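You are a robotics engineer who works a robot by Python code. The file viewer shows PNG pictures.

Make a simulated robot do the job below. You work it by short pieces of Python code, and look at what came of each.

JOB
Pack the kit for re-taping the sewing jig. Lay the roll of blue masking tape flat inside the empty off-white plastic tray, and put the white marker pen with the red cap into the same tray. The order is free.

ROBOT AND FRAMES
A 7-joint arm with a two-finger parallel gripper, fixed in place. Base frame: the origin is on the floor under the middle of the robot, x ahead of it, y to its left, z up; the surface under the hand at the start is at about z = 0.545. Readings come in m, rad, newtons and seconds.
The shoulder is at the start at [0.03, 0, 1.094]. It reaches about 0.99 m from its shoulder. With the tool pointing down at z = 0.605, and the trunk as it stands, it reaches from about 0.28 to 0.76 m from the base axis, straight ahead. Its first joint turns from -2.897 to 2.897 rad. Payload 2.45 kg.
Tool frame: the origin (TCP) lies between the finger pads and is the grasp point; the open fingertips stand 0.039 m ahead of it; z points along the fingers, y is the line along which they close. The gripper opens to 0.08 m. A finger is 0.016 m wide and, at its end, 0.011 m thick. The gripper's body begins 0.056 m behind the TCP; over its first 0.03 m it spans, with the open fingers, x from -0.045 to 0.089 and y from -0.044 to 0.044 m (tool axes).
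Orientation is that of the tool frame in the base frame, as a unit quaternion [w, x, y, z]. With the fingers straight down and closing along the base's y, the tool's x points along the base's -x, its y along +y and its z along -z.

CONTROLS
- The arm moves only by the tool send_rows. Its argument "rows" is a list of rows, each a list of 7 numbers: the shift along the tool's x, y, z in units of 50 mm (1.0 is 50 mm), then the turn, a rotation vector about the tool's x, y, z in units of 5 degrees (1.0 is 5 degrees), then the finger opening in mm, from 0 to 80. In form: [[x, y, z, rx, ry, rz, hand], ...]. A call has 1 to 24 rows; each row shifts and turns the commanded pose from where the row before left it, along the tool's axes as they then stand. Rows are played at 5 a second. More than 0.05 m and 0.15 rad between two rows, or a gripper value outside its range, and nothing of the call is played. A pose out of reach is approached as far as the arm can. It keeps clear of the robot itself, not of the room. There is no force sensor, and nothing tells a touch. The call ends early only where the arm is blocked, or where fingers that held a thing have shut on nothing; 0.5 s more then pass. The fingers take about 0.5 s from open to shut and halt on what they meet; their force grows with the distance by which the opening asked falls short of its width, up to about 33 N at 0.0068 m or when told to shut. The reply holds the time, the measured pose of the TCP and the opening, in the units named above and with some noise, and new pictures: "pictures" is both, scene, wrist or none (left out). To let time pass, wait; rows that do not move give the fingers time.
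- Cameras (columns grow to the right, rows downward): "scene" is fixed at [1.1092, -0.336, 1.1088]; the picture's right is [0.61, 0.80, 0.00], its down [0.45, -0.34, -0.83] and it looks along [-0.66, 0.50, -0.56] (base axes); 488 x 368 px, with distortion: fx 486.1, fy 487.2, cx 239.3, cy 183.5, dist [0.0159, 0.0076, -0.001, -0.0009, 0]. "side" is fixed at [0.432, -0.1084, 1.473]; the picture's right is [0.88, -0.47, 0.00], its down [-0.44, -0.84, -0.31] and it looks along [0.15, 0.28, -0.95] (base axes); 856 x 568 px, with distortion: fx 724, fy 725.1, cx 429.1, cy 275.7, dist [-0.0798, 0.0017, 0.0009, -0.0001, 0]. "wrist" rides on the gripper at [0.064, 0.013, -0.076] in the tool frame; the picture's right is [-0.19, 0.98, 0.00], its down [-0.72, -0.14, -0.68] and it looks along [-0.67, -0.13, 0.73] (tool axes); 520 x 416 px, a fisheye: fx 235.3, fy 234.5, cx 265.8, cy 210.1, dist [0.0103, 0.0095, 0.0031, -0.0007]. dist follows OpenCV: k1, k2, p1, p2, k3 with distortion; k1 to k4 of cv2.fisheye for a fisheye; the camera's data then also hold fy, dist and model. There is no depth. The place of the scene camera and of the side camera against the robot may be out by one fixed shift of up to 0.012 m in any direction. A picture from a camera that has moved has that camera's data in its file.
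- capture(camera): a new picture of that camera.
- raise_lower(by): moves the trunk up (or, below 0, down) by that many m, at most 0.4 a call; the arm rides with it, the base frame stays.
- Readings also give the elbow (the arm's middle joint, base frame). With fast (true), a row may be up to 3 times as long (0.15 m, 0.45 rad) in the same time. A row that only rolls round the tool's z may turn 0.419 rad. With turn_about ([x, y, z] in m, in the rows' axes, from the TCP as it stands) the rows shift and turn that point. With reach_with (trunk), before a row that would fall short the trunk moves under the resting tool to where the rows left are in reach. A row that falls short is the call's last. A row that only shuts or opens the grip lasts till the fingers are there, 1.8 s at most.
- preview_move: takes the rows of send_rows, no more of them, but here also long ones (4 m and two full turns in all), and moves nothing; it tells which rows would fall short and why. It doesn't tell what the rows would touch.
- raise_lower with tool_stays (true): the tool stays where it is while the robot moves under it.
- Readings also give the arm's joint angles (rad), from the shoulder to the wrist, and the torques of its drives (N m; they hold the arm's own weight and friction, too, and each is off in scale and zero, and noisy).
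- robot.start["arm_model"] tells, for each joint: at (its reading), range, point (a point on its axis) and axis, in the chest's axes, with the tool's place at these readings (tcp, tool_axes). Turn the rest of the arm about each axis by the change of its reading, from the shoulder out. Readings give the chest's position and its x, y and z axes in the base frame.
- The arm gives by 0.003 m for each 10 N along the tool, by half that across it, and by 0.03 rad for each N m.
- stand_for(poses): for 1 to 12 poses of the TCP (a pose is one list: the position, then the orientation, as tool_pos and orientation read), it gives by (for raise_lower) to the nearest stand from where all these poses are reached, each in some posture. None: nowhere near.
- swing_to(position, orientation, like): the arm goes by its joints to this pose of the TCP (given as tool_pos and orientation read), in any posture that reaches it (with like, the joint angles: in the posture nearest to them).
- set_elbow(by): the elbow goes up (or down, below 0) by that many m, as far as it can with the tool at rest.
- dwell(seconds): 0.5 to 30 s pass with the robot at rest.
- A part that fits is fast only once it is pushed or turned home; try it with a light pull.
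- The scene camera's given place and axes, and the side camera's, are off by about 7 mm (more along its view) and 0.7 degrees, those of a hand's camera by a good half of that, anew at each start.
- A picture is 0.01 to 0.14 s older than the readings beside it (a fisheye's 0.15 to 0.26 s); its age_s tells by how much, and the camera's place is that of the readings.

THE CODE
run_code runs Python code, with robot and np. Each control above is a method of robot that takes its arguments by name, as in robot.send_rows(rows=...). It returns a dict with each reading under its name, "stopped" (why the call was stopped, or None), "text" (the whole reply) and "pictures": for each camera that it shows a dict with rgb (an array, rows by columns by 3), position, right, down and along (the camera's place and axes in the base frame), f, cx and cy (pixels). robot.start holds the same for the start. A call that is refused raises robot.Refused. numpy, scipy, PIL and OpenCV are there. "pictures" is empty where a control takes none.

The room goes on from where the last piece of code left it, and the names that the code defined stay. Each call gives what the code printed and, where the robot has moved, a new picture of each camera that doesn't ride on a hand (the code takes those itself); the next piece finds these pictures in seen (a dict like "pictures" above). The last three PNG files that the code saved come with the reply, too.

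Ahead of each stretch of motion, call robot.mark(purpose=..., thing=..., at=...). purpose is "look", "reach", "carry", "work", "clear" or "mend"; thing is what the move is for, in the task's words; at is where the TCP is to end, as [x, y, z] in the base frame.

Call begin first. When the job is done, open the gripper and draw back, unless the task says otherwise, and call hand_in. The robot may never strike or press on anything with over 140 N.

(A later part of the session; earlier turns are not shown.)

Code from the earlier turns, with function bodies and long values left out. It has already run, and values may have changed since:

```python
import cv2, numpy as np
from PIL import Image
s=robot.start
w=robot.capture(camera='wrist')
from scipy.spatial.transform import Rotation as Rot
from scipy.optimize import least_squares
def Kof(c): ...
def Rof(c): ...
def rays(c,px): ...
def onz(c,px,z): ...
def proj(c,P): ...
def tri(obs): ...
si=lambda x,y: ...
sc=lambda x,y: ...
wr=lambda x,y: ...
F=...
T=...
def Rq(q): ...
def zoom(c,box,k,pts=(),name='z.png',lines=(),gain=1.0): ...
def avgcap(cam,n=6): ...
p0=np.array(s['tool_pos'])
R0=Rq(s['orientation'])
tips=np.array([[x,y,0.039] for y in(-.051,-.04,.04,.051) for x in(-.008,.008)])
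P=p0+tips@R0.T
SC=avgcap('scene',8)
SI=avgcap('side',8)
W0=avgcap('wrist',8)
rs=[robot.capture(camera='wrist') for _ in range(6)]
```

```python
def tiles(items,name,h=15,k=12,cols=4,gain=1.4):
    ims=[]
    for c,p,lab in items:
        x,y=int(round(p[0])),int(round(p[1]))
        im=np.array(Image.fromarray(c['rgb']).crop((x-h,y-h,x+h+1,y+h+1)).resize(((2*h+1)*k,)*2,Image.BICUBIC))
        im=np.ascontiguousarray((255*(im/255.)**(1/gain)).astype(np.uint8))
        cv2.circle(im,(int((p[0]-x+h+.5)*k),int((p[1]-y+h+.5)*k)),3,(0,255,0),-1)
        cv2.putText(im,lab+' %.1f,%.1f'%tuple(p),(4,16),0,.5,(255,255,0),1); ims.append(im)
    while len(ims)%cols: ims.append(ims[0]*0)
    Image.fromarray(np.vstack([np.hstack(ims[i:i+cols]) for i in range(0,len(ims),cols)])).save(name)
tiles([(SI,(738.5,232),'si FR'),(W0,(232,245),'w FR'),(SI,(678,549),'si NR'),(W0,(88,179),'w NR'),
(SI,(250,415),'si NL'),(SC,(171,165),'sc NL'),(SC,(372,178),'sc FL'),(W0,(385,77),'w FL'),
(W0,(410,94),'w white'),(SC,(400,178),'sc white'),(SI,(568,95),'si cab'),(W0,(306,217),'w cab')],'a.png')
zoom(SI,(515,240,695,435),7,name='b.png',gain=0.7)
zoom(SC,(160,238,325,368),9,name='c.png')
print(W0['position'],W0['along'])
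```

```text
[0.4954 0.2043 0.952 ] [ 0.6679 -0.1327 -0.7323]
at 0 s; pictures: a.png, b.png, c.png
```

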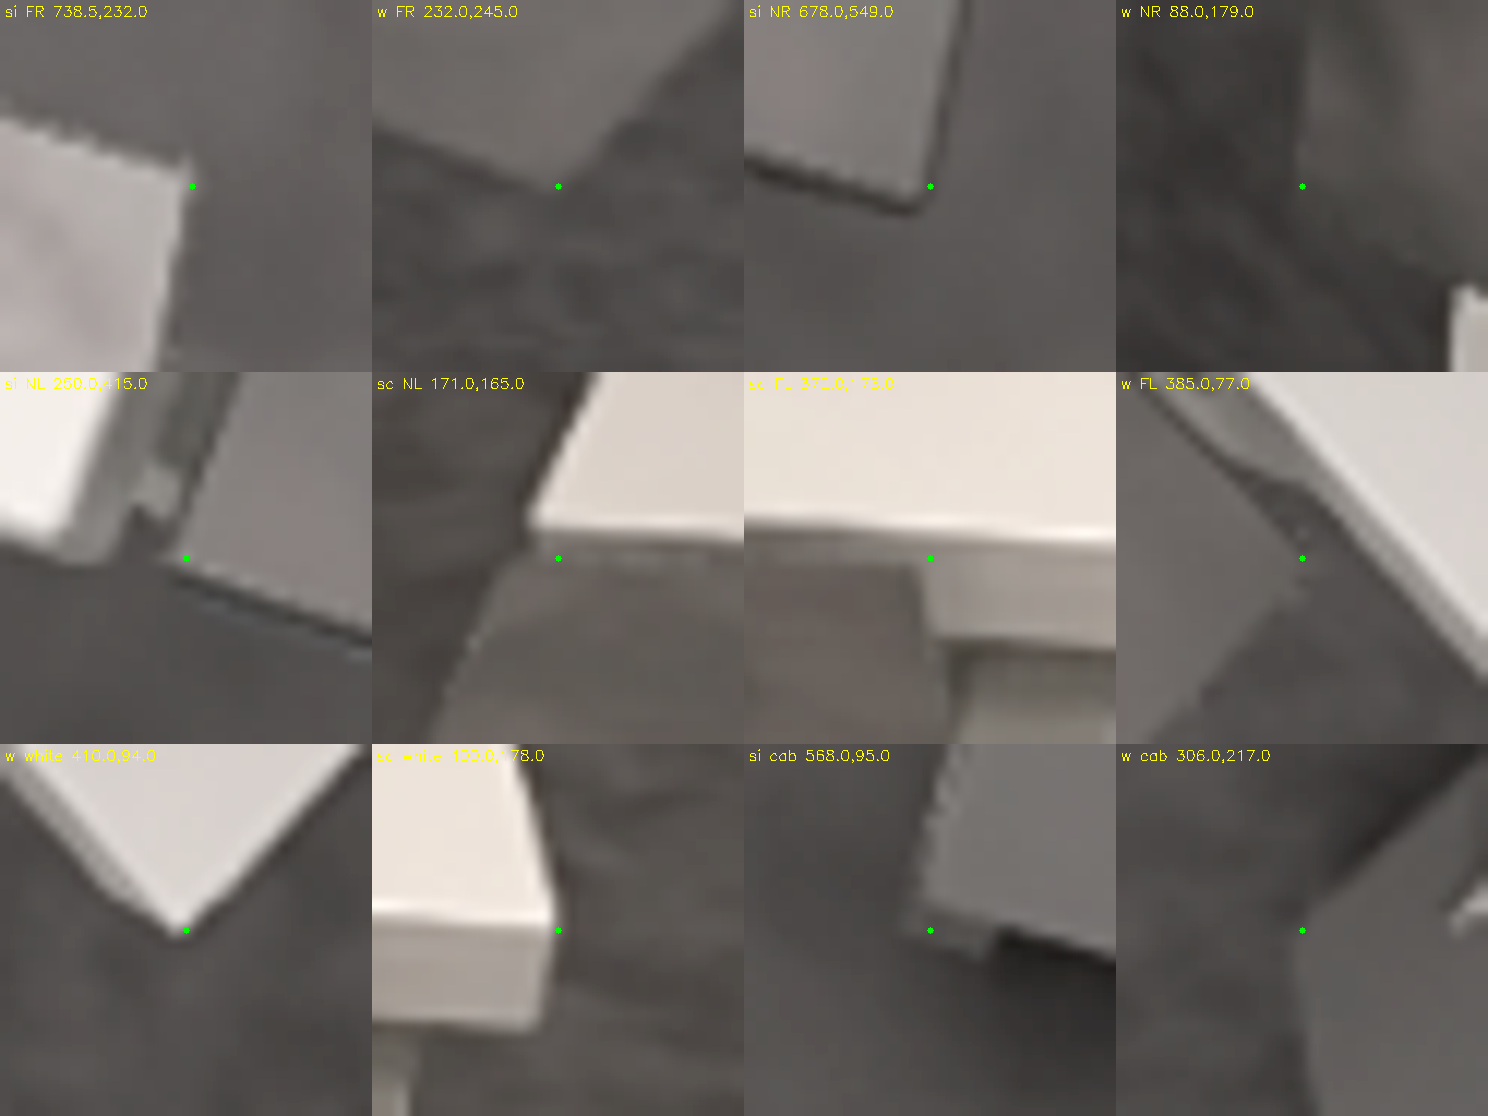

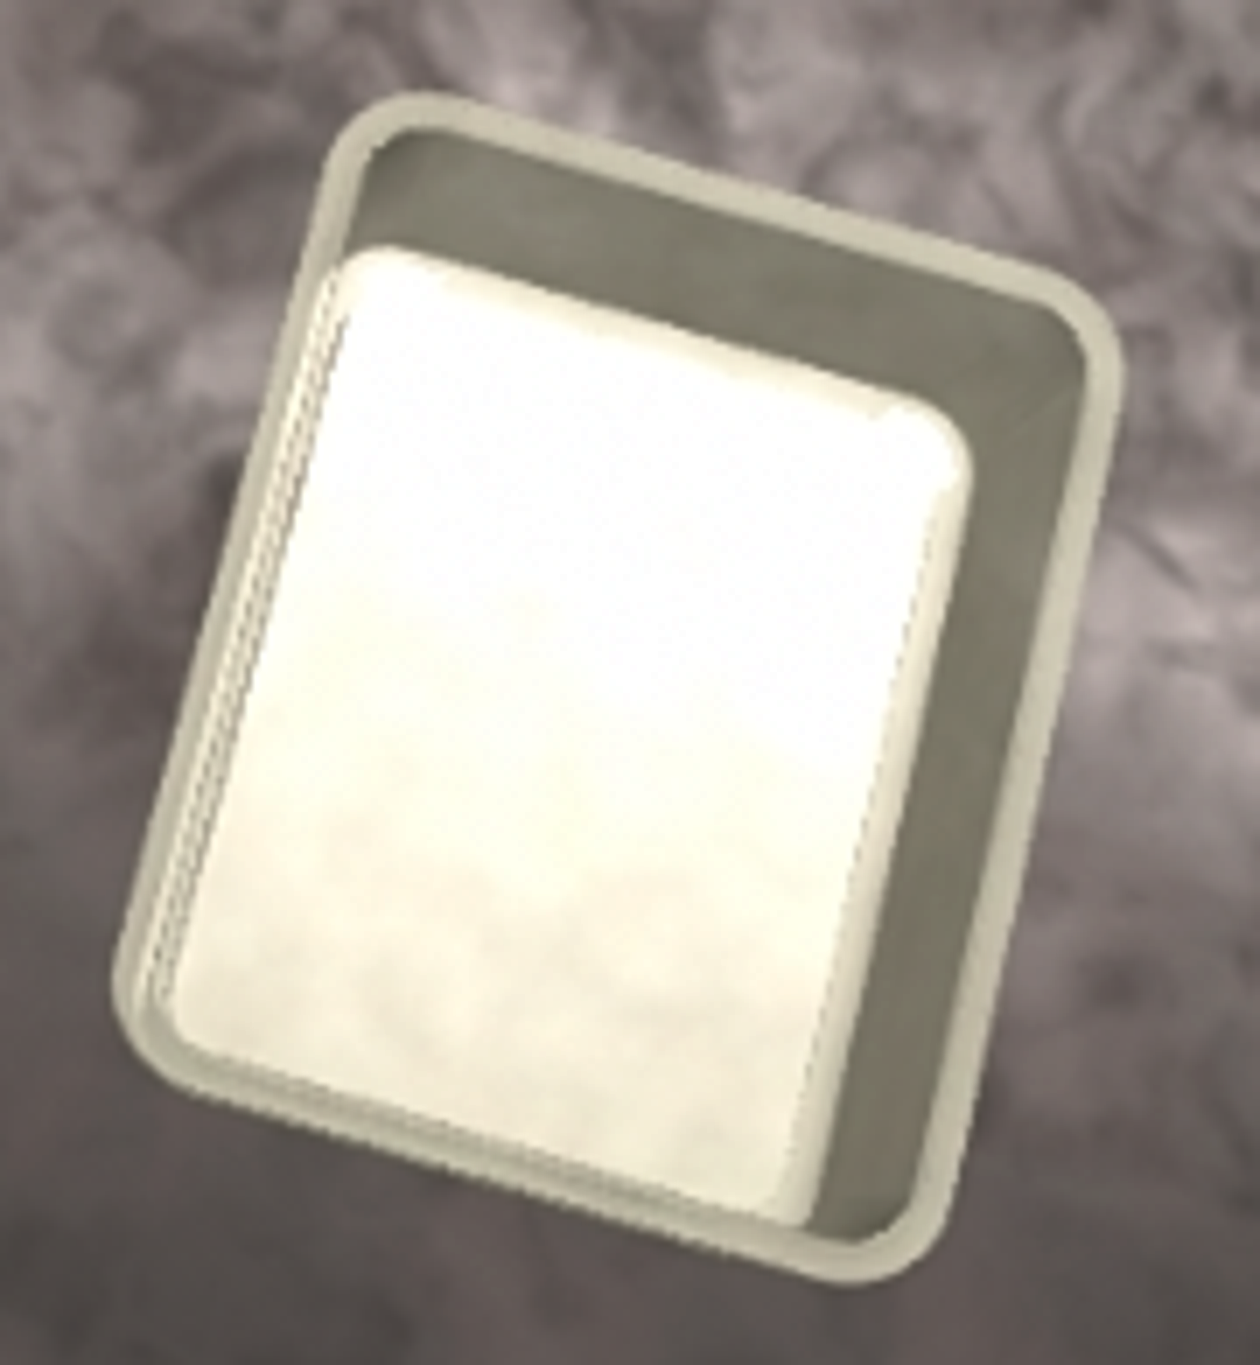

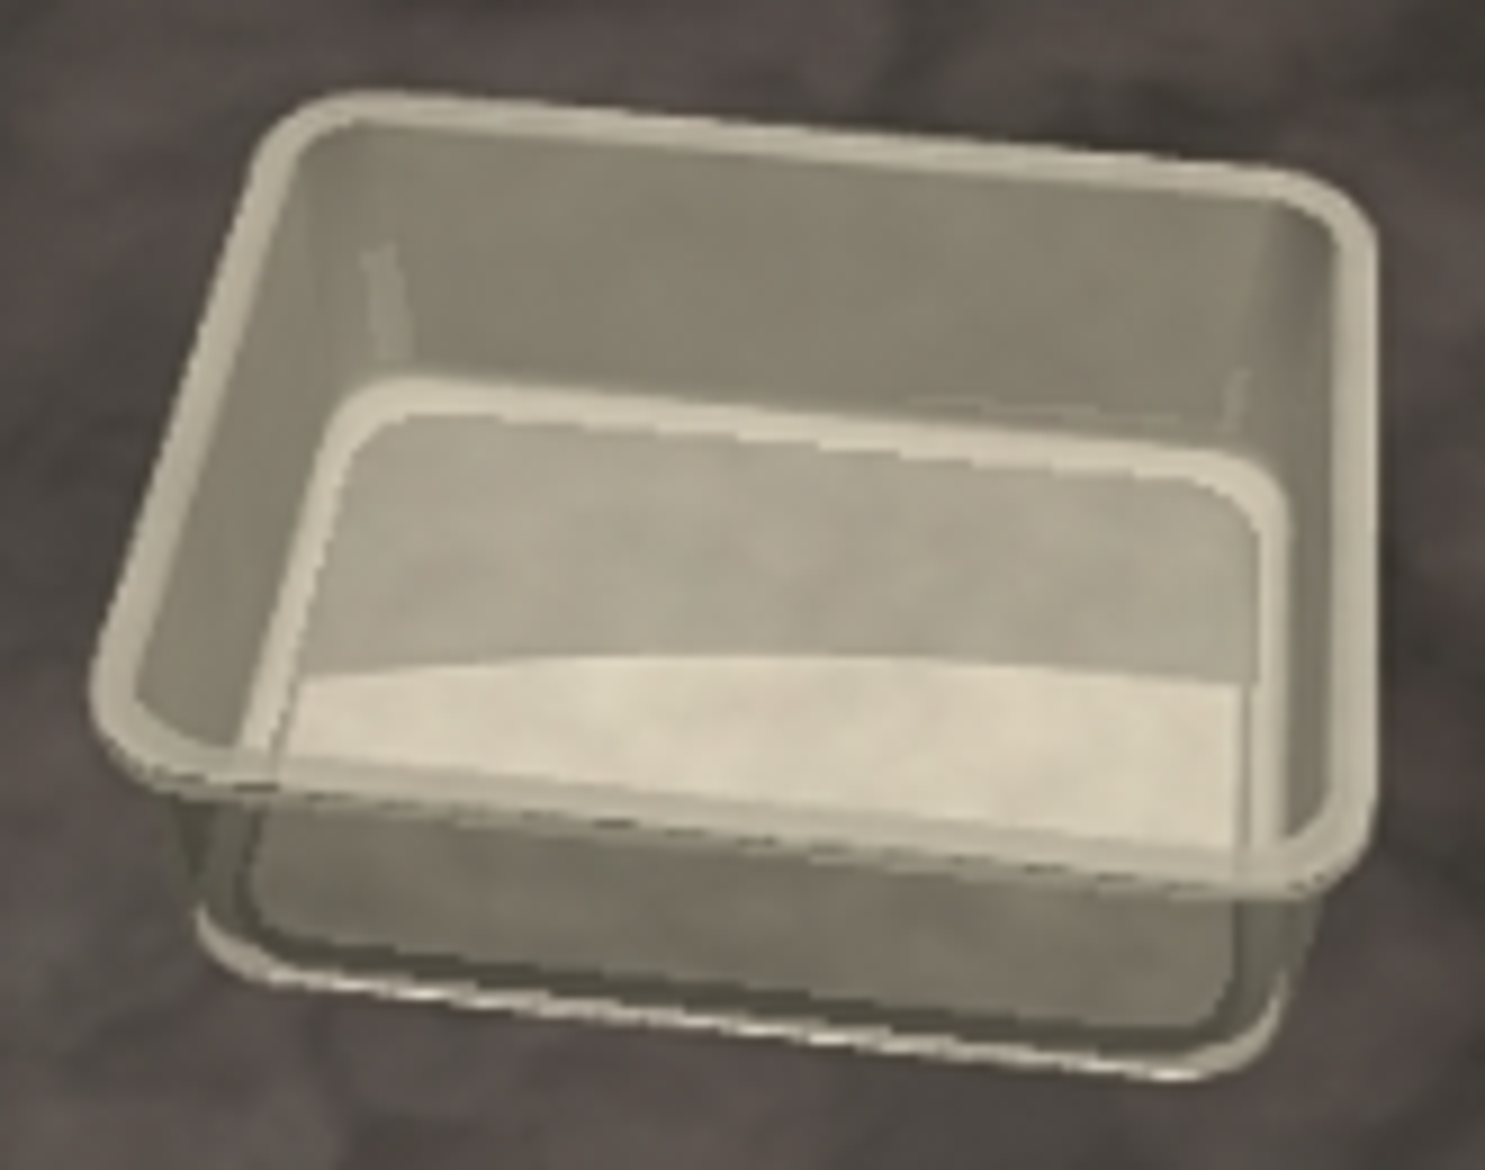

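```python
from scipy.ndimage import map_coordinates, gaussian_filter1d
def unz(box,k,pts): return np.array([(box[0]+(x+.5)/k-.5,box[1]+(y+.5)/k-.5) for x,y in pts])
def ringpts(c,cen,rmax,n=48):
    im=c['rgb'].astype(float); core=[];outer=[]
    for a in np.linspace(0,2*np.pi,n,endpoint=False):
        r=np.arange(3,rmax,.1); x=cen[0]+r*np.cos(a); y=cen[1]+r*np.sin(a)
        v=[map_coordinates(im[...,i],[y,x],order=3) for i in range(3)]
        bl=v[2]-v[0]; j=np.argmax(bl)
        i=np.argmax(v[0][:j]); core.append((x[i],y[i]))
        kk=j+np.argmax(bl[j:]<bl[j]*.5); outer.append((x[kk],y[kk]))
    return np.array(core),np.array(outer)
cSI,oSI=ringpts(SI,F['tape'][0],52);cSC,oSC=ringpts(SC,F['tape'][1],36);cW,oW=ringpts(W0,F['tape'][2],42)
oSI=oSI[26:47];oSC=oSC[25:48]
bS=((515,240),7);bC=((160,238),9);bW=((100,100),4)
rimO={'si':unz(*bS,[(520,112),(760,182),(1000,252),(1116,440),(1050,750),(975,1110),(780,1270),(500,1188),(240,1110),(132,890),(222,560),(305,240),(358,118),(1098,298),(925,1255),(135,1055)]),
'sc':unz(*bC,[(450,93),(800,126),(1200,162),(1379,300),(1379,520),(1379,760),(232,220),(170,410),(108,605),(290,112),(1350,195)]),
'w0':unz(*bW,[(127,230),(108,310),(130,403),(170,422),(350,500),(440,462),(480,395),(150,175),(100,375),(502,345)])}
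rimI={'si':unz(*bS,[(520,152),(760,222),(980,288),(1075,440),(1010,750),(935,1110),(355,205),(385,143),(1068,325),(890,1230)]),
'sc':unz(*bC,[(450,128),(800,161),(1200,197),(1334,300),(1333,520),(1330,760),(277,220),(220,410),(158,605),(400,765),(800,806),(1150,842)])}
flO={'si':unz(*bS,[(480,268),(680,328),(860,382),(958,560),(900,830),(830,1150),(360,255),(950,420)]),
'sc':unz(*bC,[(500,381),(800,410),(1150,441),(1289,560),(1286,780),(305,500),(255,690),(355,393),(1268,468)])}
flI={'si':unz(*bS,[(925,550),(868,820),(808,1110)]),'sc':unz(*bC,[(500,416),(800,443),(1150,476),(1258,560),(1254,780),(335,510),(285,720)])}
PT={ # name: obs, on table?
'FR':({'si':(738.2,231.0),'w0':(232.0,245.6)},0.),
'NR':({'si':(677.3,549.8),'w0':(87.5,179.3)},0.),
'NL':({'si':(249,415.3),'sc':(167,165)},0.),
'FL':({'sc':(371,178.8),'w0':(385.8,78.3)},0.),
'white':({'sc':(399.7,177.3),'w0':(409.4,94.6)},None),
'white2':({'sc':(168.5,162.2),'si':(240,413.6)},None),
'joint':({'si':F['joint'][0],'sc':F['joint'][1],'w0':F['joint'][2]},None),
'capend':({'si':F['capend'][0],'sc':F['capend'][1],'w0':F['capend'][2]},None),
'tail':({'si':F['tail'][0],'sc':F['tail'][1],'w0':F['tail'][2]},None)}
# fingertip corners (tool frame) 
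FT=[('sc',(.008,.04,.039),unz((245,0),12,[(750,655)])[0]),('sc',(-.008,.04,.039),unz((245,0),12,[(832,686)])[0]),('sc',(-.008,-.04,.039),unz((245,0),12,[(374,815)])[0]),
('w0',(.008,.04,.039),unz(*bW,[(934,128)])[0]),('w0',(.008,-.04,.039),unz(*bW,[(362,229)])[0]),('w0',(-.008,-.04,.039),unz(*bW,[(399,305)])[0]),
('si',(.008,-.050,.038),unz((380,120),12,[(435,1020)])[0]),('si',(-.008,-.050,.038),unz((380,120),12,[(598,940)])[0])]
FT=[(c,p0+R0@np.array(t),px) for c,t,px in FT]
CAM={'si':SI,'sc':SC,'w0':W0}
def adj(c,d):
    R=Rof(c); R2=Rot.from_rotvec(d[3:]).as_matrix()@R
    o=dict(c);o['position']=c['position']+d[:3]@R;o['right'],o['down'],o['along']=R2;return o
def rr_sd(P,cx,cy,yaw,a,b,r):
    u=np.array([np.cos(yaw),np.sin(yaw)]);v=np.array([-u[1],u[0]]);d=P[:,:2]-[cx,cy]
    q=np.abs(np.c_[d@u,d@v])-[a-r,b-r]
    return np.linalg.norm(np.maximum(q,0),axis=1)+np.minimum(q.max(1),0)-r
X0=dict(si=np.zeros(6),sc=np.zeros(6),w=np.zeros(6),sh=np.zeros(3),zt=[.545],tape=[.494,.084,.568,.039,.056],tray=[.724,-.03,np.radians(46),.603],rO=[.1,.075,.02],rI=[.094,.069,.015],fO=[.085,.062,.012],fI=[.08,.057])
for k,(o,_) in PT.items(): X0[k]=tri([(CAM[c],p) for c,p in o.items()])[0]
CORE={'si':cSI,'sc':cSC,'w0':cW};OUT={'si':oSI,'sc':oSC}
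def pack(X): return np.concatenate([np.array(v,float) for v in X.values()])
def unpack(x):
    o={};i=0
    for k,v in X0.items(): o[k]=x[i:i+len(v)];i+=len(v)
    return o
def fix(c,kind,X):
    o=adj(c,X[kind])
    if kind!='w': o['position']=o['position']+X['sh']
    return o
EXTRA=[]
def res(x,zsig=.004):
    X=unpack(x);C={k:fix(c,'w' if k[0]=='w' else k,X) for k,c in CAM.items()};r=[]
    for k,f in(('si',1),('sc',1),('w',.55)): r+= [X[k][:3]/(np.array([.004,.004,.007])*f),X[k][3:]/(np.radians(.45)*f)]
    r+=[X['sh']/.005,(X['zt']-.545)/zsig]
    for k,(o,h) in PT.items():
        for c,p in o.items(): r.append((proj(C[c],X[k])[0]-p)/(.7 if c in('si','sc','w0') else 1.5))
        if h is not None: r.append((X[k][2]-X['zt']-h)/.0005)
    r.append([(X['white'][2]-X['white2'][2])/.0007])
    r.append((X['capend'][2]-X['zt']-.0095)/.001);r.append((X['tail'][2]-X['zt']-.0085)/.001)
    for c,P,px in FT: r.append((proj(C[c],P)[0]-px)/(1.0 if c[0]!='w' else 2.5))
    t=X['tape']
    for c,p in CORE.items(): r.append((np.linalg.norm(onz(C[c],p,t[2])[:,:2]-t[:2],axis=1)-t[3])/.0015)
    for c,p in OUT.items(): r.append((np.linalg.norm(onz(C[c],p,t[2])[:,:2]-t[:2],axis=1)-t[4])/.002)
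    y=X['tray']
    for D,key,z in((rimO,'rO',y[3]),(rimI,'rI',y[3]),(flO,'fO',X['zt'][0]+.004),(flI,'fI',X['zt'][0]+.002)):
        pr=list(X[key])+([.01] if key=='fI' else [])
        for c,p in D.items(): r.append(rr_sd(onz(C[c],p,z),*y[:3],*pr)/.0012)
    for f in EXTRA: r.append(f(X,C))
    return np.concatenate([np.ravel(a) for a in r])
def solve(zsig=.004,show=True):
    so=least_squares(res,pack(X0),x_scale=.01,args=(zsig,),loss='soft_l1',f_scale=1.5)
    X=unpack(so.x);sd=unpack(np.sqrt(np.diag(np.linalg.pinv(so.jac.T@so.jac))))
    print('cost',so.cost,len(so.fun))
    for k in X:
        if show or k in('zt','tape','tray'): print(k,X[k],'+-',sd[k])
    return X
solve(.05,False)
X=solve()
```

```text
cost 20.851100634064213 361
zt [0.5399] +- [0.0027]
tape [0.4955 0.083  0.5654 0.0398 0.0568] +- [0.0011 0.0011 0.0024 0.0003 0.0005]
tray [ 0.7251 -0.0311  0.7916  0.6018] +- [0.0016 0.0017 0.005  0.0021]
cost 21.37530646689428 361
si [ 0.0018 -0.0002  0.002   0.0084 -0.0038  0.0048] +- [0.0034 0.0031 0.0049 0.0035 0.0038 0.0035]
sc [ 0.0003 -0.003   0.0041 -0.0012 -0.     -0.004 ] +- [0.0031 0.0037 0.0051 0.0032 0.0033 0.0029]
w [ 0.0022  0.0001  0.0011 -0.     -0.0021 -0.0014] +- [0.001  0.0009 0.0014 0.0029 0.0032 0.0031]
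sh [-0.0002  0.0022  0.0015] +- [0.0032 0.0033 0.0037]
zt [0.5413] +- [0.0024]
tape [0.4957 0.0832 0.5666 0.0397 0.0566] +- [0.0011 0.0011 0.0022 0.0003 0.0005]
tray [ 0.7246 -0.0305  0.7913  0.6028] +- [0.0016 0.0017 0.005  0.002 ]
rO [0.0953 0.0753 0.0201] +- [0.0007 0.0007 0.0015]
rI [0.0877 0.0674 0.0121] +- [0.0007 0.0006 0.0021]
fO [0.0846 0.0653 0.0155] +- [0.0008 0.0009 0.002 ]
fI [0.0791 0.0594] +- [0.0009 0.0008]
FR [0.9912 0.013  0.5413] +- [0.0034 0.0022 0.0024]
NR [ 0.6826 -0.2984  0.5413] +- [0.0023 0.0035 0.0024]
NL [0.2852 0.0962 0.5413] +- [0.0025 0.0017 0.0024]
FL [0.5964 0.4059 0.5413] +- [0.0016 0.0025 0.0024]
white [0.6296 0.4588 0.5406] +- [0.0018 0.003  0.0029]
white2 [0.2757 0.1041 0.5405] +- [0.0026 0.0017 0.0029]
joint [0.6121 0.1976 0.5516] +- [0.0012 0.0013 0.0027]
capend [0.5772 0.1633 0.5509] +- [0.0012 0.0012 0.0025]
tail [0.6737 0.261  0.5499] +- [0.0014 0.0015 0.0025]
at 0 s; pictures: none, as the robot has not moved
```

```python
from scipy.interpolate import CubicSpline, PchipInterpolator
from scipy.spatial.transform import Slerp
RD=np.diag([-1.,1,-1])
def Rz(a): return Rot.from_euler('z',a).as_matrix()
def qof(R): q=Rot.from_matrix(R).as_quat(); return [float(q[3]),float(q[0]),float(q[1]),float(q[2])]
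cmd={'p':p0.copy(),'R':R0.copy(),'g':80.}
def mkrows(poses):
    p,R=cmd['p'],cmd['R'];rows=[]
    for p2,R2,g in poses:
        rows.append([*map(float,R.T@(p2-p)/.05),*map(float,np.degrees(Rot.from_matrix(R.T@R2).as_rotvec())/5),float(g)]);p,R=p2,R2
    return rows
def bez(ctrl,n,R1=None,g=None,rspan=(0,1),gspan=(0,.7)):
    from math import comb
    C=np.array([cmd['p'],*ctrl]);m=len(C)-1;tt=np.linspace(0,1,600)
    B=sum(comb(m,i)*(tt**i*(1-tt)**(m-i))[:,None]*C[i] for i in range(m+1))
    L=np.r_[0,np.cumsum(np.linalg.norm(np.diff(B,axis=0),axis=1))]+tt*1e-9;L/=L[-1]
    R1=cmd['R'] if R1 is None else R1; g=cmd['g'] if g is None else g
    sl=Slerp([0,1],Rot.from_matrix([cmd['R'],R1]));out=[]
    sm=lambda t:(lambda t:t*t*(3-2*t))(np.clip(t,0,1))
    for t in np.arange(1,n+1)/n:
        p=np.array([np.interp(sm(t),L,B[:,i]) for i in range(3)])
        out.append((p,sl(sm((t-rspan[0])/(rspan[1]-rspan[0]))).as_matrix(),cmd['g']+(g-cmd['g'])*np.clip((t-gspan[0])/(gspan[1]-gspan[0]),0,1)))
    return out
LOG=[]
def play(poses,pictures='none'):
    r=robot.send_rows(rows=mkrows(poses),pictures=pictures)
    cmd['p'],cmd['R'],cmd['g']=poses[-1];LOG.append(r)
    print(r['text']);print('stopped',r['stopped'],'err',np.array(r['tool_pos'])-cmd['p'],np.degrees(Rot.from_matrix(Rq(r['orientation'])@cmd['R'].T).as_rotvec()))
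    return r
yaw=X['tray'][2];U=np.array([np.cos(yaw),np.sin(yaw),0]);V=np.array([-U[1],U[0],0]);Z=np.array([0,0,1.])
Rt=Rz(yaw-np.pi/2)@RD
gt=np.r_[X['tape'][:2],0]-.0473*U
TC=np.r_[X['tray'][:2],0]
pl=TC+(.024-.0473)*U-.006*V
Rp=Rz(yaw)@RD
print(robot.preview_move(rows=mkrows([(gt+.655*Z,Rt,44),(gt+.595*Z,Rt,44),(gt+.69*Z,Rt,0),(pl+.69*Z,Rt,0),(pl+.595*Z,Rt,0),(pl+.69*Z,Rt,30),(np.array([.61,.195,.66]),Rp,40),(np.array([.61,.195,.59]),Rp,40)]))['text'])
print(robot.stand_for(poses=[[*map(float,p),*qof(R)] for p,R in[(gt+.595*Z,Rt),(pl+.595*Z,Rt),(np.array([.61,.195,.59]),Rp)]])['text'])
path=bez([gt+.76*Z,gt+.65*Z],12,Rt,44,rspan=(0,.9))
print(np.array(mkrows(path)))
```

```text
every row is in reach
by: -0.1
[[ 0.0548 -0.0793  0.0641  0.0002  0.0005  0.2161 75.7143]
 [ 0.1461 -0.2201  0.1805  0.0006  0.0014  0.5914 71.4286]
 [ 0.1998 -0.3376  0.2823  0.0009  0.0021  0.8815 67.1429]
 [ 0.2111 -0.4287  0.3724  0.0011  0.0026  1.0862 62.8571]
 [ 0.1839 -0.4847  0.4515  0.0012  0.0029  1.2056 58.5714]
 [ 0.1303 -0.4949  0.518   0.0012  0.003   1.2397 54.2857]
 [ 0.068  -0.4521  0.5665  0.0012  0.0029  1.1886 50.    ]
 [ 0.0163 -0.3582  0.586   0.001   0.0026  1.0521 45.7143]
 [-0.0108 -0.2319  0.5589  0.0008  0.002   0.8303 44.    ]
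 [-0.0132 -0.1103  0.4699  0.0005  0.0013  0.5232 44.    ]
 [-0.0051 -0.0306  0.3183  0.0001  0.0003  0.1401 44.    ]
 [-0.0004 -0.0023  0.1157  0.      0.      0.     44.    ]]
at 0 s; pictures: scene, side
```

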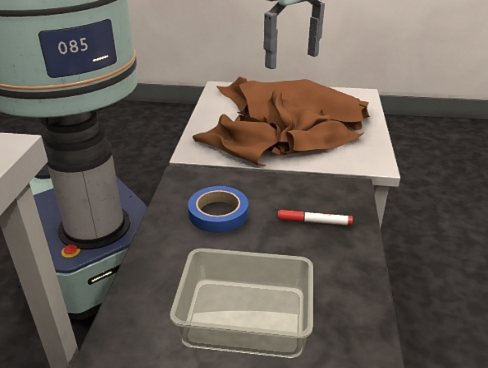

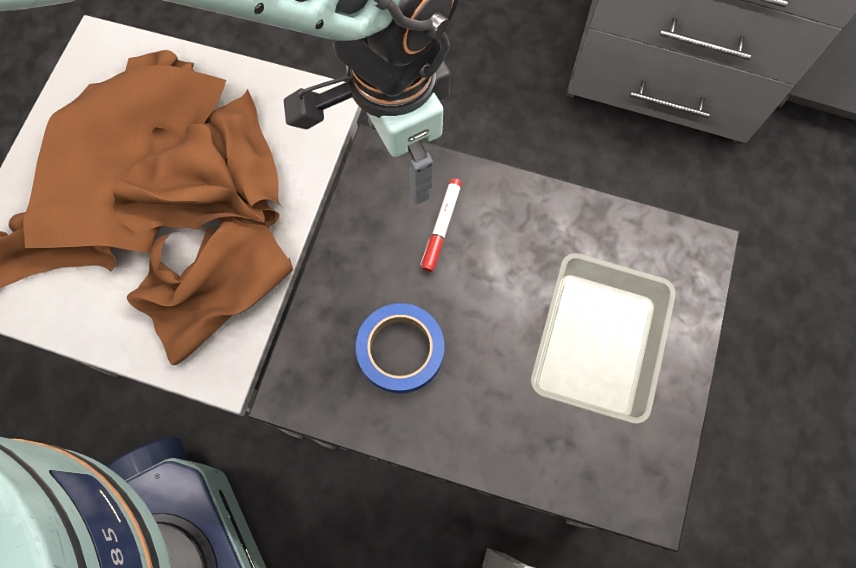

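```python
robot.mark(purpose='reach',thing='roll of blue masking tape',at=[float(v) for v in gt+.596*Z])
r=play(path)
W1=avgcap('wrist');SC1=avgcap('scene');SI1=avgcap('side')
p1=np.array(r['tool_pos']);R1=Rq(r['orientation']);g1=r['finger_gap']
def circ(c,r,z): a=np.linspace(0,2*np.pi,90);return np.c_[c[0]+r*np.cos(a),c[1]+r*np.sin(a),np.full(90,z)]
def rr(y,a,b,r,z):
    P=[]
    for i,(sx,sy) in enumerate([(1,1),(-1,1),(-1,-1),(1,-1)]):
        for t in np.linspace(0,np.pi/2,8)+i*np.pi/2: P.append((sx*(a-r)+r*np.cos(t),sy*(b-r)+r*np.sin(t)))
    P=np.array(P+P[:1]);P=np.vstack([np.linspace(P[i],P[i+1],10) for i in range(len(P)-1)])
    return np.c_[P@Rz(y[2])[:2,:2].T+y[:2],np.full(len(P),z)]
def model(X):
    t=X['tape'];y=X['tray']
    return [circ(t,t[3],t[2]),circ(t,t[4],t[2]),rr(y,*X['rO'],y[3]),rr(y,*X['rI'],y[3]),rr(y,*X['fO'],X['zt'][0]+.004),np.linspace(X['capend'],X['tail'],10)]
def tipsat(p,R,g,zs=(.039,.049)): return p+np.array([[x,y,z] for y in(-g/2,g/2) for x in(-.008,.008) for z in zs])@R.T
c=fix(W1,'w',X);zoom(c,(0,0,520,330),3,proj(c,tipsat(p1,R1,g1)),'a.png',[proj(c,L) for L in model(X)],gain=1.3)
c=fix(SC1,'sc',X);zoom(c,(150,120,270,240),10,proj(c,tipsat(p1,R1,g1)),'b.png',[proj(c,L) for L in model(X)],gain=1.5)
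```

```text
t: 3.1
tool_pos: [0.4632, 0.0504, 0.6501]
orientation: [-0.002, 0.383, 0.924, 0.0]
finger_gap: 0.0428
joint angles: [-0.122, 1.141, -0.007, 1.97, 0.257, 0.035, 0.648]
joint torques: [2.06, -24.53, -1.21, 0.06, -0.19, -0.09, 0.02]
elbow: [0.4129, 0.0477, 1.2295]
joints allow a turn about the tool's z of: [4.887, -5.236]
trunk travel left (down, up): [-0.123, 0.417]
chest position: [-0.0001, 0.0007, 1.0944]
chest axes: [[1.0, 0.0002, -0.0003], [-0.0002, 1.0, 0.0], [0.0003, 0.0, 1.0]]
stopped None err [0.0007 0.0008 0.0001] [ 0.0871  0.2119 -0.3689]
at 3 s; pictures: scene, side, a.png, b.png
```

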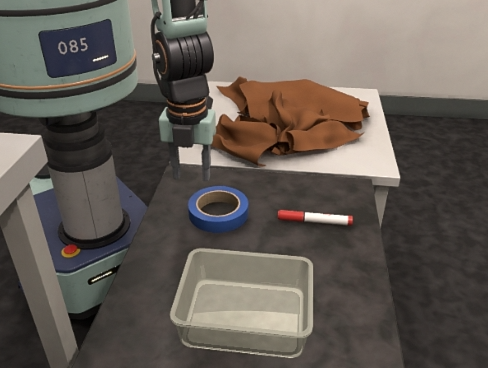

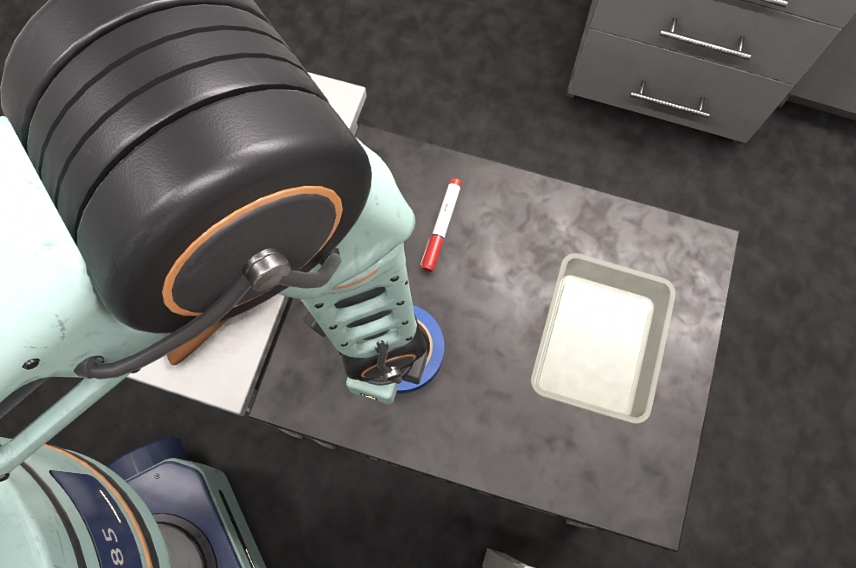

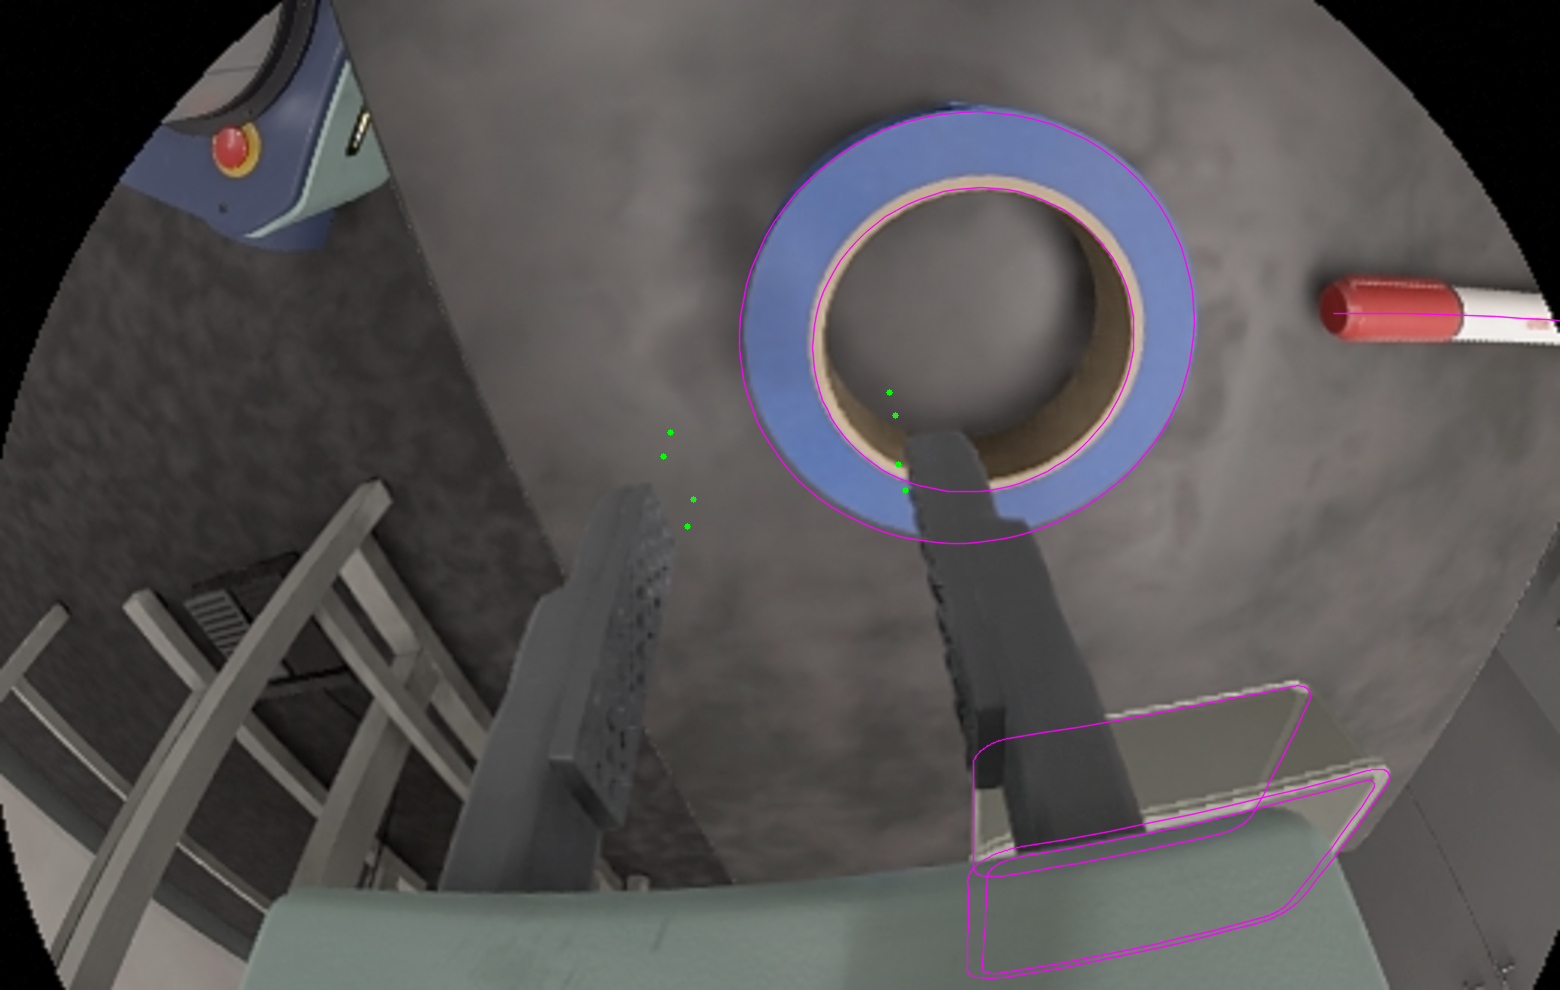

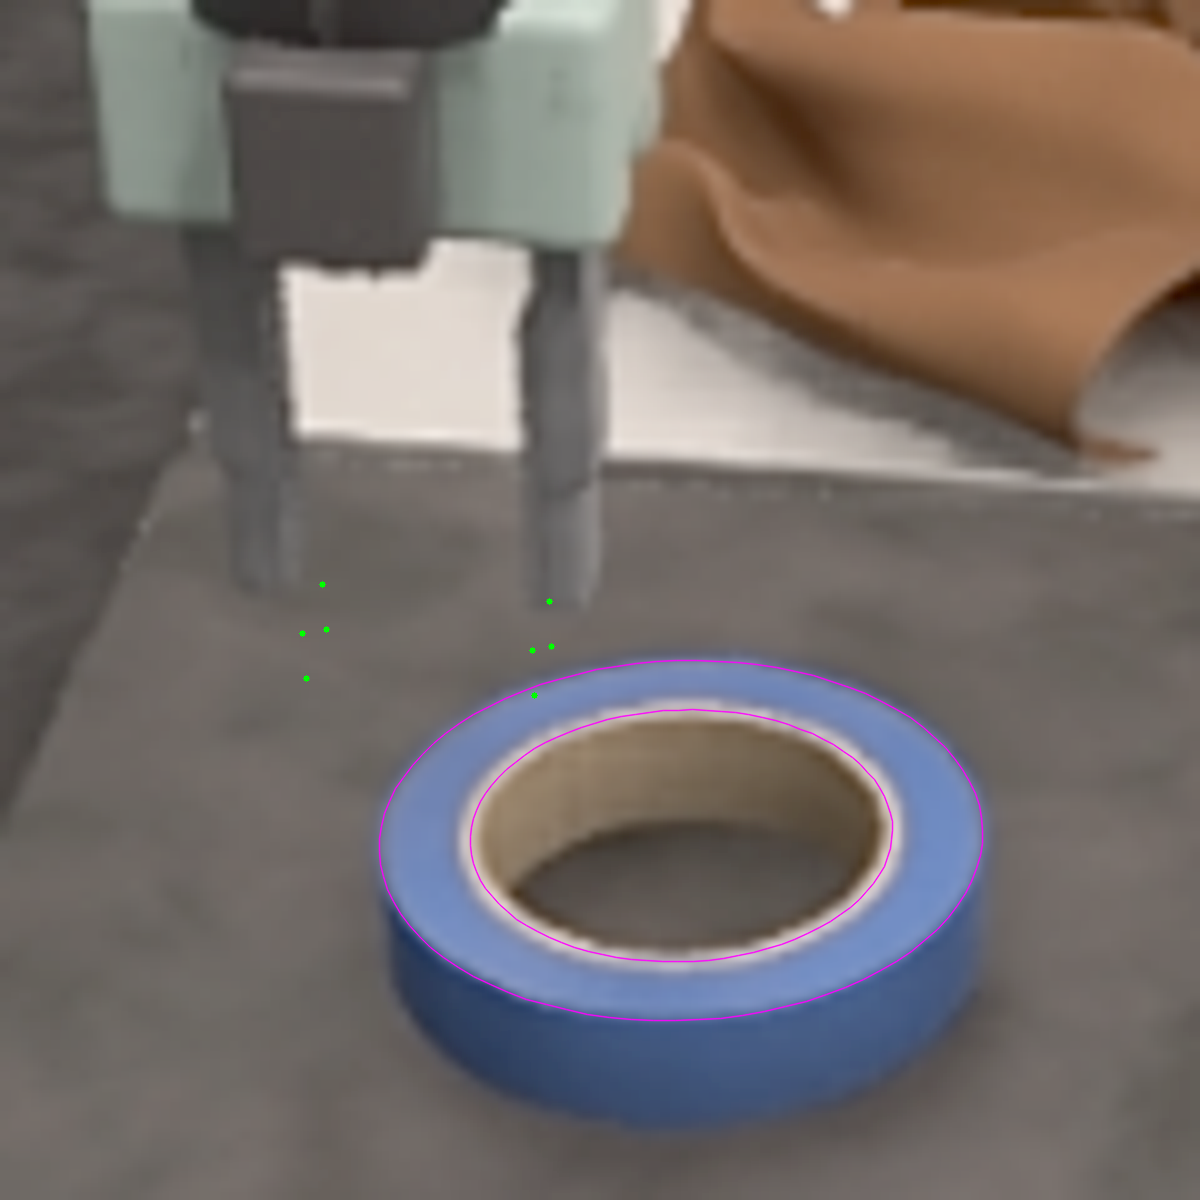

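```python
print('cam in tool',R0.T@(W0['position']-p0),R1.T@(W1['position']-p1))
CAM['w1']=W1
b1=((0,0),3)
c1,o1=ringpts(W1,unz(*b1,[(974,333)])[0],90)
keep=[i for i in range(48) if not 11<=i<=15]
CORE['w1']=c1[keep];OUT['w1']=o1[[i for i in range(48) if (i<9 or 16<=i<=23 or i>=39)]]
PT['capend'][0]['w1']=unz(*b1,[(1333,309)])[0]
# tape's bottom edge in the scene camera (outer front) 
botSC=unz((150,120),10,[(680,1130),(520,1102),(850,1098),(600,1124),(760,1124)])
EXTRA.append(lambda X,C:(np.linalg.norm(onz(C['sc'],botSC,X['zt'][0])[:,:2]-X['tape'][:2],axis=1)-X['tape'][4])/.0015)
X=solve()
cw=fix(W1,'w',X);cs=fix(SC1,'sc',X)
for pw,ps in[((905,432),(532,610)),((652,485),(288,594))]:
    P,e=tri([(cw,unz(*b1,[pw])),(cs,unz((150,120),10,[ps]))]);print(R1.T@(P-p1),e)
def intool(c,px,p,R,ax,val):
    d=R.T@rays(c,px)[0];o=R.T@(c['position']-p);return o+d*(val-o[ax])/d[ax]
print('now',[intool(cw,unz(*b1,[q]),p1,R1,0,x) for q,x in[((905,432),.008),((652,485),.008),((675,545),-.008),((572,758),.008),((622,825),-.008),((978,708),.008),((978,785),-.008)]])
c0=fix(W0,'w',X)
print('open',[intool(c0,unz(*bW,[q]),p0,R0,0,x) for q,x in[((934,128),.008),((362,229),.008),((399,305),-.008),((228,533),.008),((293,622),-.008),((1085,410),.008),((1066,525),-.008)]])
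zoom(W1,(150,120,400,310),6,name='a.png',gain=1.8)
zoom(SC1,(150,90,240,200),12,name='b.png',gain=1.5)
```

```text
cam in tool [ 0.0646  0.0126 -0.0778] [ 0.0653  0.0124 -0.0758]
cost 23.986338992047536 437
si [ 0.0015  0.0002  0.0035  0.0066 -0.0049  0.0048] +- [0.0033 0.0031 0.004  0.0031 0.0035 0.0033]
sc [ 0.0003 -0.0035  0.0034  0.     -0.0018 -0.0029] +- [0.0031 0.0036 0.0043 0.0031 0.0029 0.0028]
w [ 0.0015  0.0005  0.0013  0.0002 -0.0051 -0.0043] +- [0.0008 0.0009 0.001  0.0023 0.003  0.0024]
sh [-0.0008  0.0019  0.0013] +- [0.0031 0.0031 0.0035]
zt [0.5404] +- [0.0014]
tape [0.4965 0.0839 0.5658 0.0396 0.0566] +- [0.0007 0.0007 0.0012 0.0002 0.0003]
tray [ 0.7251 -0.0298  0.7909  0.6022] +- [0.0013 0.0013 0.0049 0.0013]
rO [0.0954 0.0753 0.0203] +- [0.0004 0.0005 0.0015]
rI [0.0877 0.0674 0.0123] +- [0.0005 0.0005 0.0021]
fO [0.0848 0.0655 0.0155] +- [0.0006 0.0007 0.002 ]
fI [0.0792 0.0595] +- [0.0007 0.0007]
FR [0.9922 0.0137 0.5404] +- [0.0026 0.0022 0.0015]
NR [ 0.6831 -0.2974  0.5403] +- [0.002  0.0022 0.0015]
NL [0.2862 0.097  0.5404] +- [0.0013 0.0014 0.0015]
FL [0.5974 0.4075 0.5404] +- [0.0016 0.0017 0.0014]
white [0.6307 0.4605 0.54  ] +- [0.0017 0.0022 0.0022]
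white2 [0.2768 0.1048 0.5399] +- [0.0014 0.0014 0.0022]
joint [0.6129 0.1983 0.5511] +- [0.0012 0.0012 0.002 ]
capend [0.5779 0.1641 0.55  ] +- [0.0011 0.001  0.0015]
tail [0.6746 0.2618 0.5491] +- [0.0013 0.0013 0.0016]
[0.0036 0.0213 0.0388] [0.0012 0.0012]
[ 0.0023 -0.0255  0.0386] [0. 0.]
now [array([0.008 , 0.0218, 0.0309]), array([ 0.008 , -0.0219,  0.0281]), array([-0.008 , -0.0232,  0.0324]), array([ 0.008 , -0.0226, -0.0294]), array([-0.008 , -0.0231, -0.0284]), array([ 0.008 ,  0.0217, -0.0295]), array([-0.008 ,  0.0219, -0.0283])]
open [array([0.008 , 0.0399, 0.0371]), array([ 0.008 , -0.0409,  0.038 ]), array([-0.008 , -0.0419,  0.0415]), array([ 0.008 , -0.0405, -0.0204]), array([-0.008 , -0.0417, -0.0192]), array([ 0.008 ,  0.0397, -0.0204]), array([-0.008 ,  0.0399, -0.0196])]
at 3 s; pictures: a.png, b.png
```

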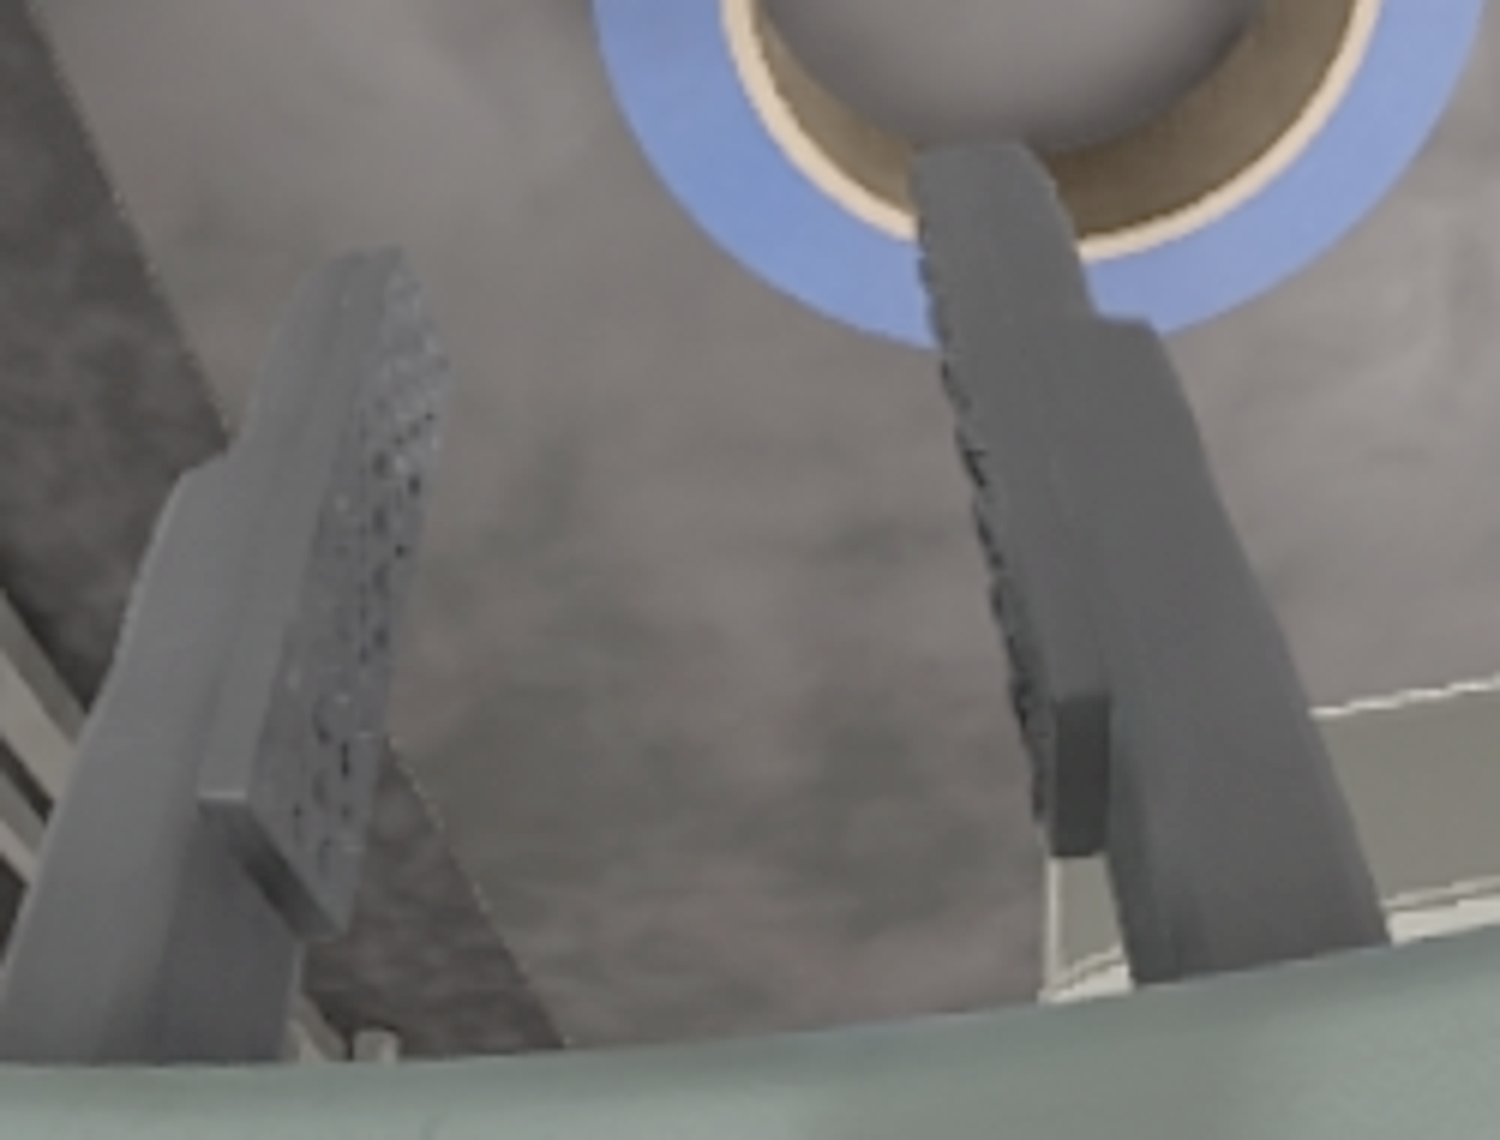

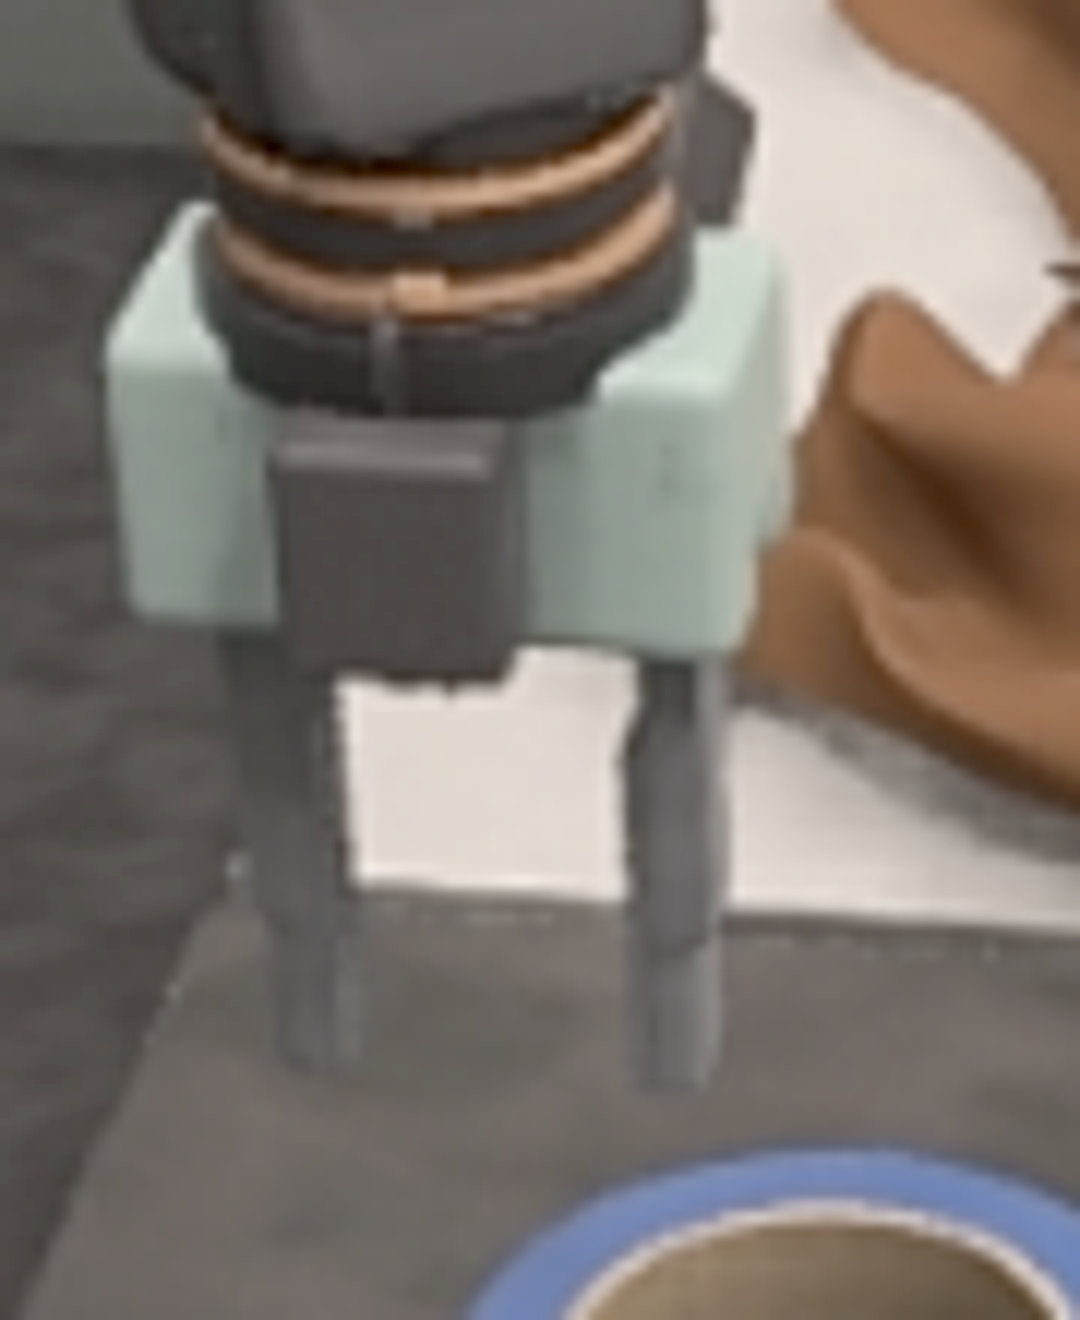

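```python
CT=np.array([.0643,.0127,-.076])
p0c=W0['position']-R0@CT
FT=[(c,P+(p0c-p0),px) for c,P,px in FT]
X=solve(show=False);print(X['w'])
cw=fix(W1,'w',X);p1c=W1['position']-R1@CT;print(p0c,p1c)
print('now',[intool(cw,unz(*b1,[q]),p1c,R1,0,x) for q,x in[((905,432),.008),((652,485),.008),((675,545),-.008),((572,758),.008),((622,825),-.008)]])
zt=float(X['zt'][0]);assert .538<zt<.545
gt=np.r_[X['tape'][:2],0]-.0473*U-(p1c-cmd['p'])*[.5,.5,0]
zg=zt+.037
robot.mark(purpose='reach',thing='roll of blue masking tape',at=[float(v) for v in gt+zg*Z])
path=bez([gt+.62*Z,gt+zg*Z],7)
path+=[(path[-1][0],Rt,26),(path[-1][0],Rt,0)]
r=play(path)
W2=avgcap('wrist',4)
c=fix(W2,'w',X);zoom(c,(100,0,520,330),3,(),'a.png',[proj(c,L) for L in model(X)],gain=1.3)
```

```text
cost 24.143187633815984 437
zt [0.542] +- [0.0014]
tape [0.4963 0.0841 0.5675 0.0396 0.0565] +- [0.0007 0.0007 0.0012 0.0002 0.0003]
tray [ 0.7247 -0.0297  0.7908  0.6038] +- [0.0013 0.0013 0.0049 0.0013]
[ 0.0013  0.0013  0.0001  0.0002 -0.0053 -0.0046]
[0.5599 0.1917 0.8761] [0.4623 0.051  0.6499]
now [array([0.008 , 0.0219, 0.0276]), array([ 0.008 , -0.0211,  0.0248]), array([-0.008 , -0.0226,  0.0294]), array([ 0.008 , -0.0219, -0.0318]), array([-0.008 , -0.0225, -0.0307])]
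t: 6.8
tool_pos: [0.4616, 0.0519, 0.5806]
orientation: [-0.003, 0.381, 0.925, -0.002]
finger_gap: 0.0188
joint angles: [-0.115, 1.312, 0.003, 1.847, 0.258, -0.012, 0.641]
joint torques: [0.85, -25.72, -1.38, 0.54, -0.08, 0.0, -0.07]
elbow: [0.4297, 0.0456, 1.1595]
joints allow a turn about the tool's z of: [4.189, -5.934]
trunk travel left (down, up): [-0.123, 0.417]
chest position: [0.0001, 0.0007, 1.0944]
chest axes: [[1.0, -0.0008, -0.0004], [0.0008, 1.0, -0.0001], [0.0004, 0.0001, 1.0]]
stopped None err [-0.0015  0.0022  0.0016] [-0.0814  0.4049 -0.1134]
at 7 s; pictures: scene, side, a.png
```

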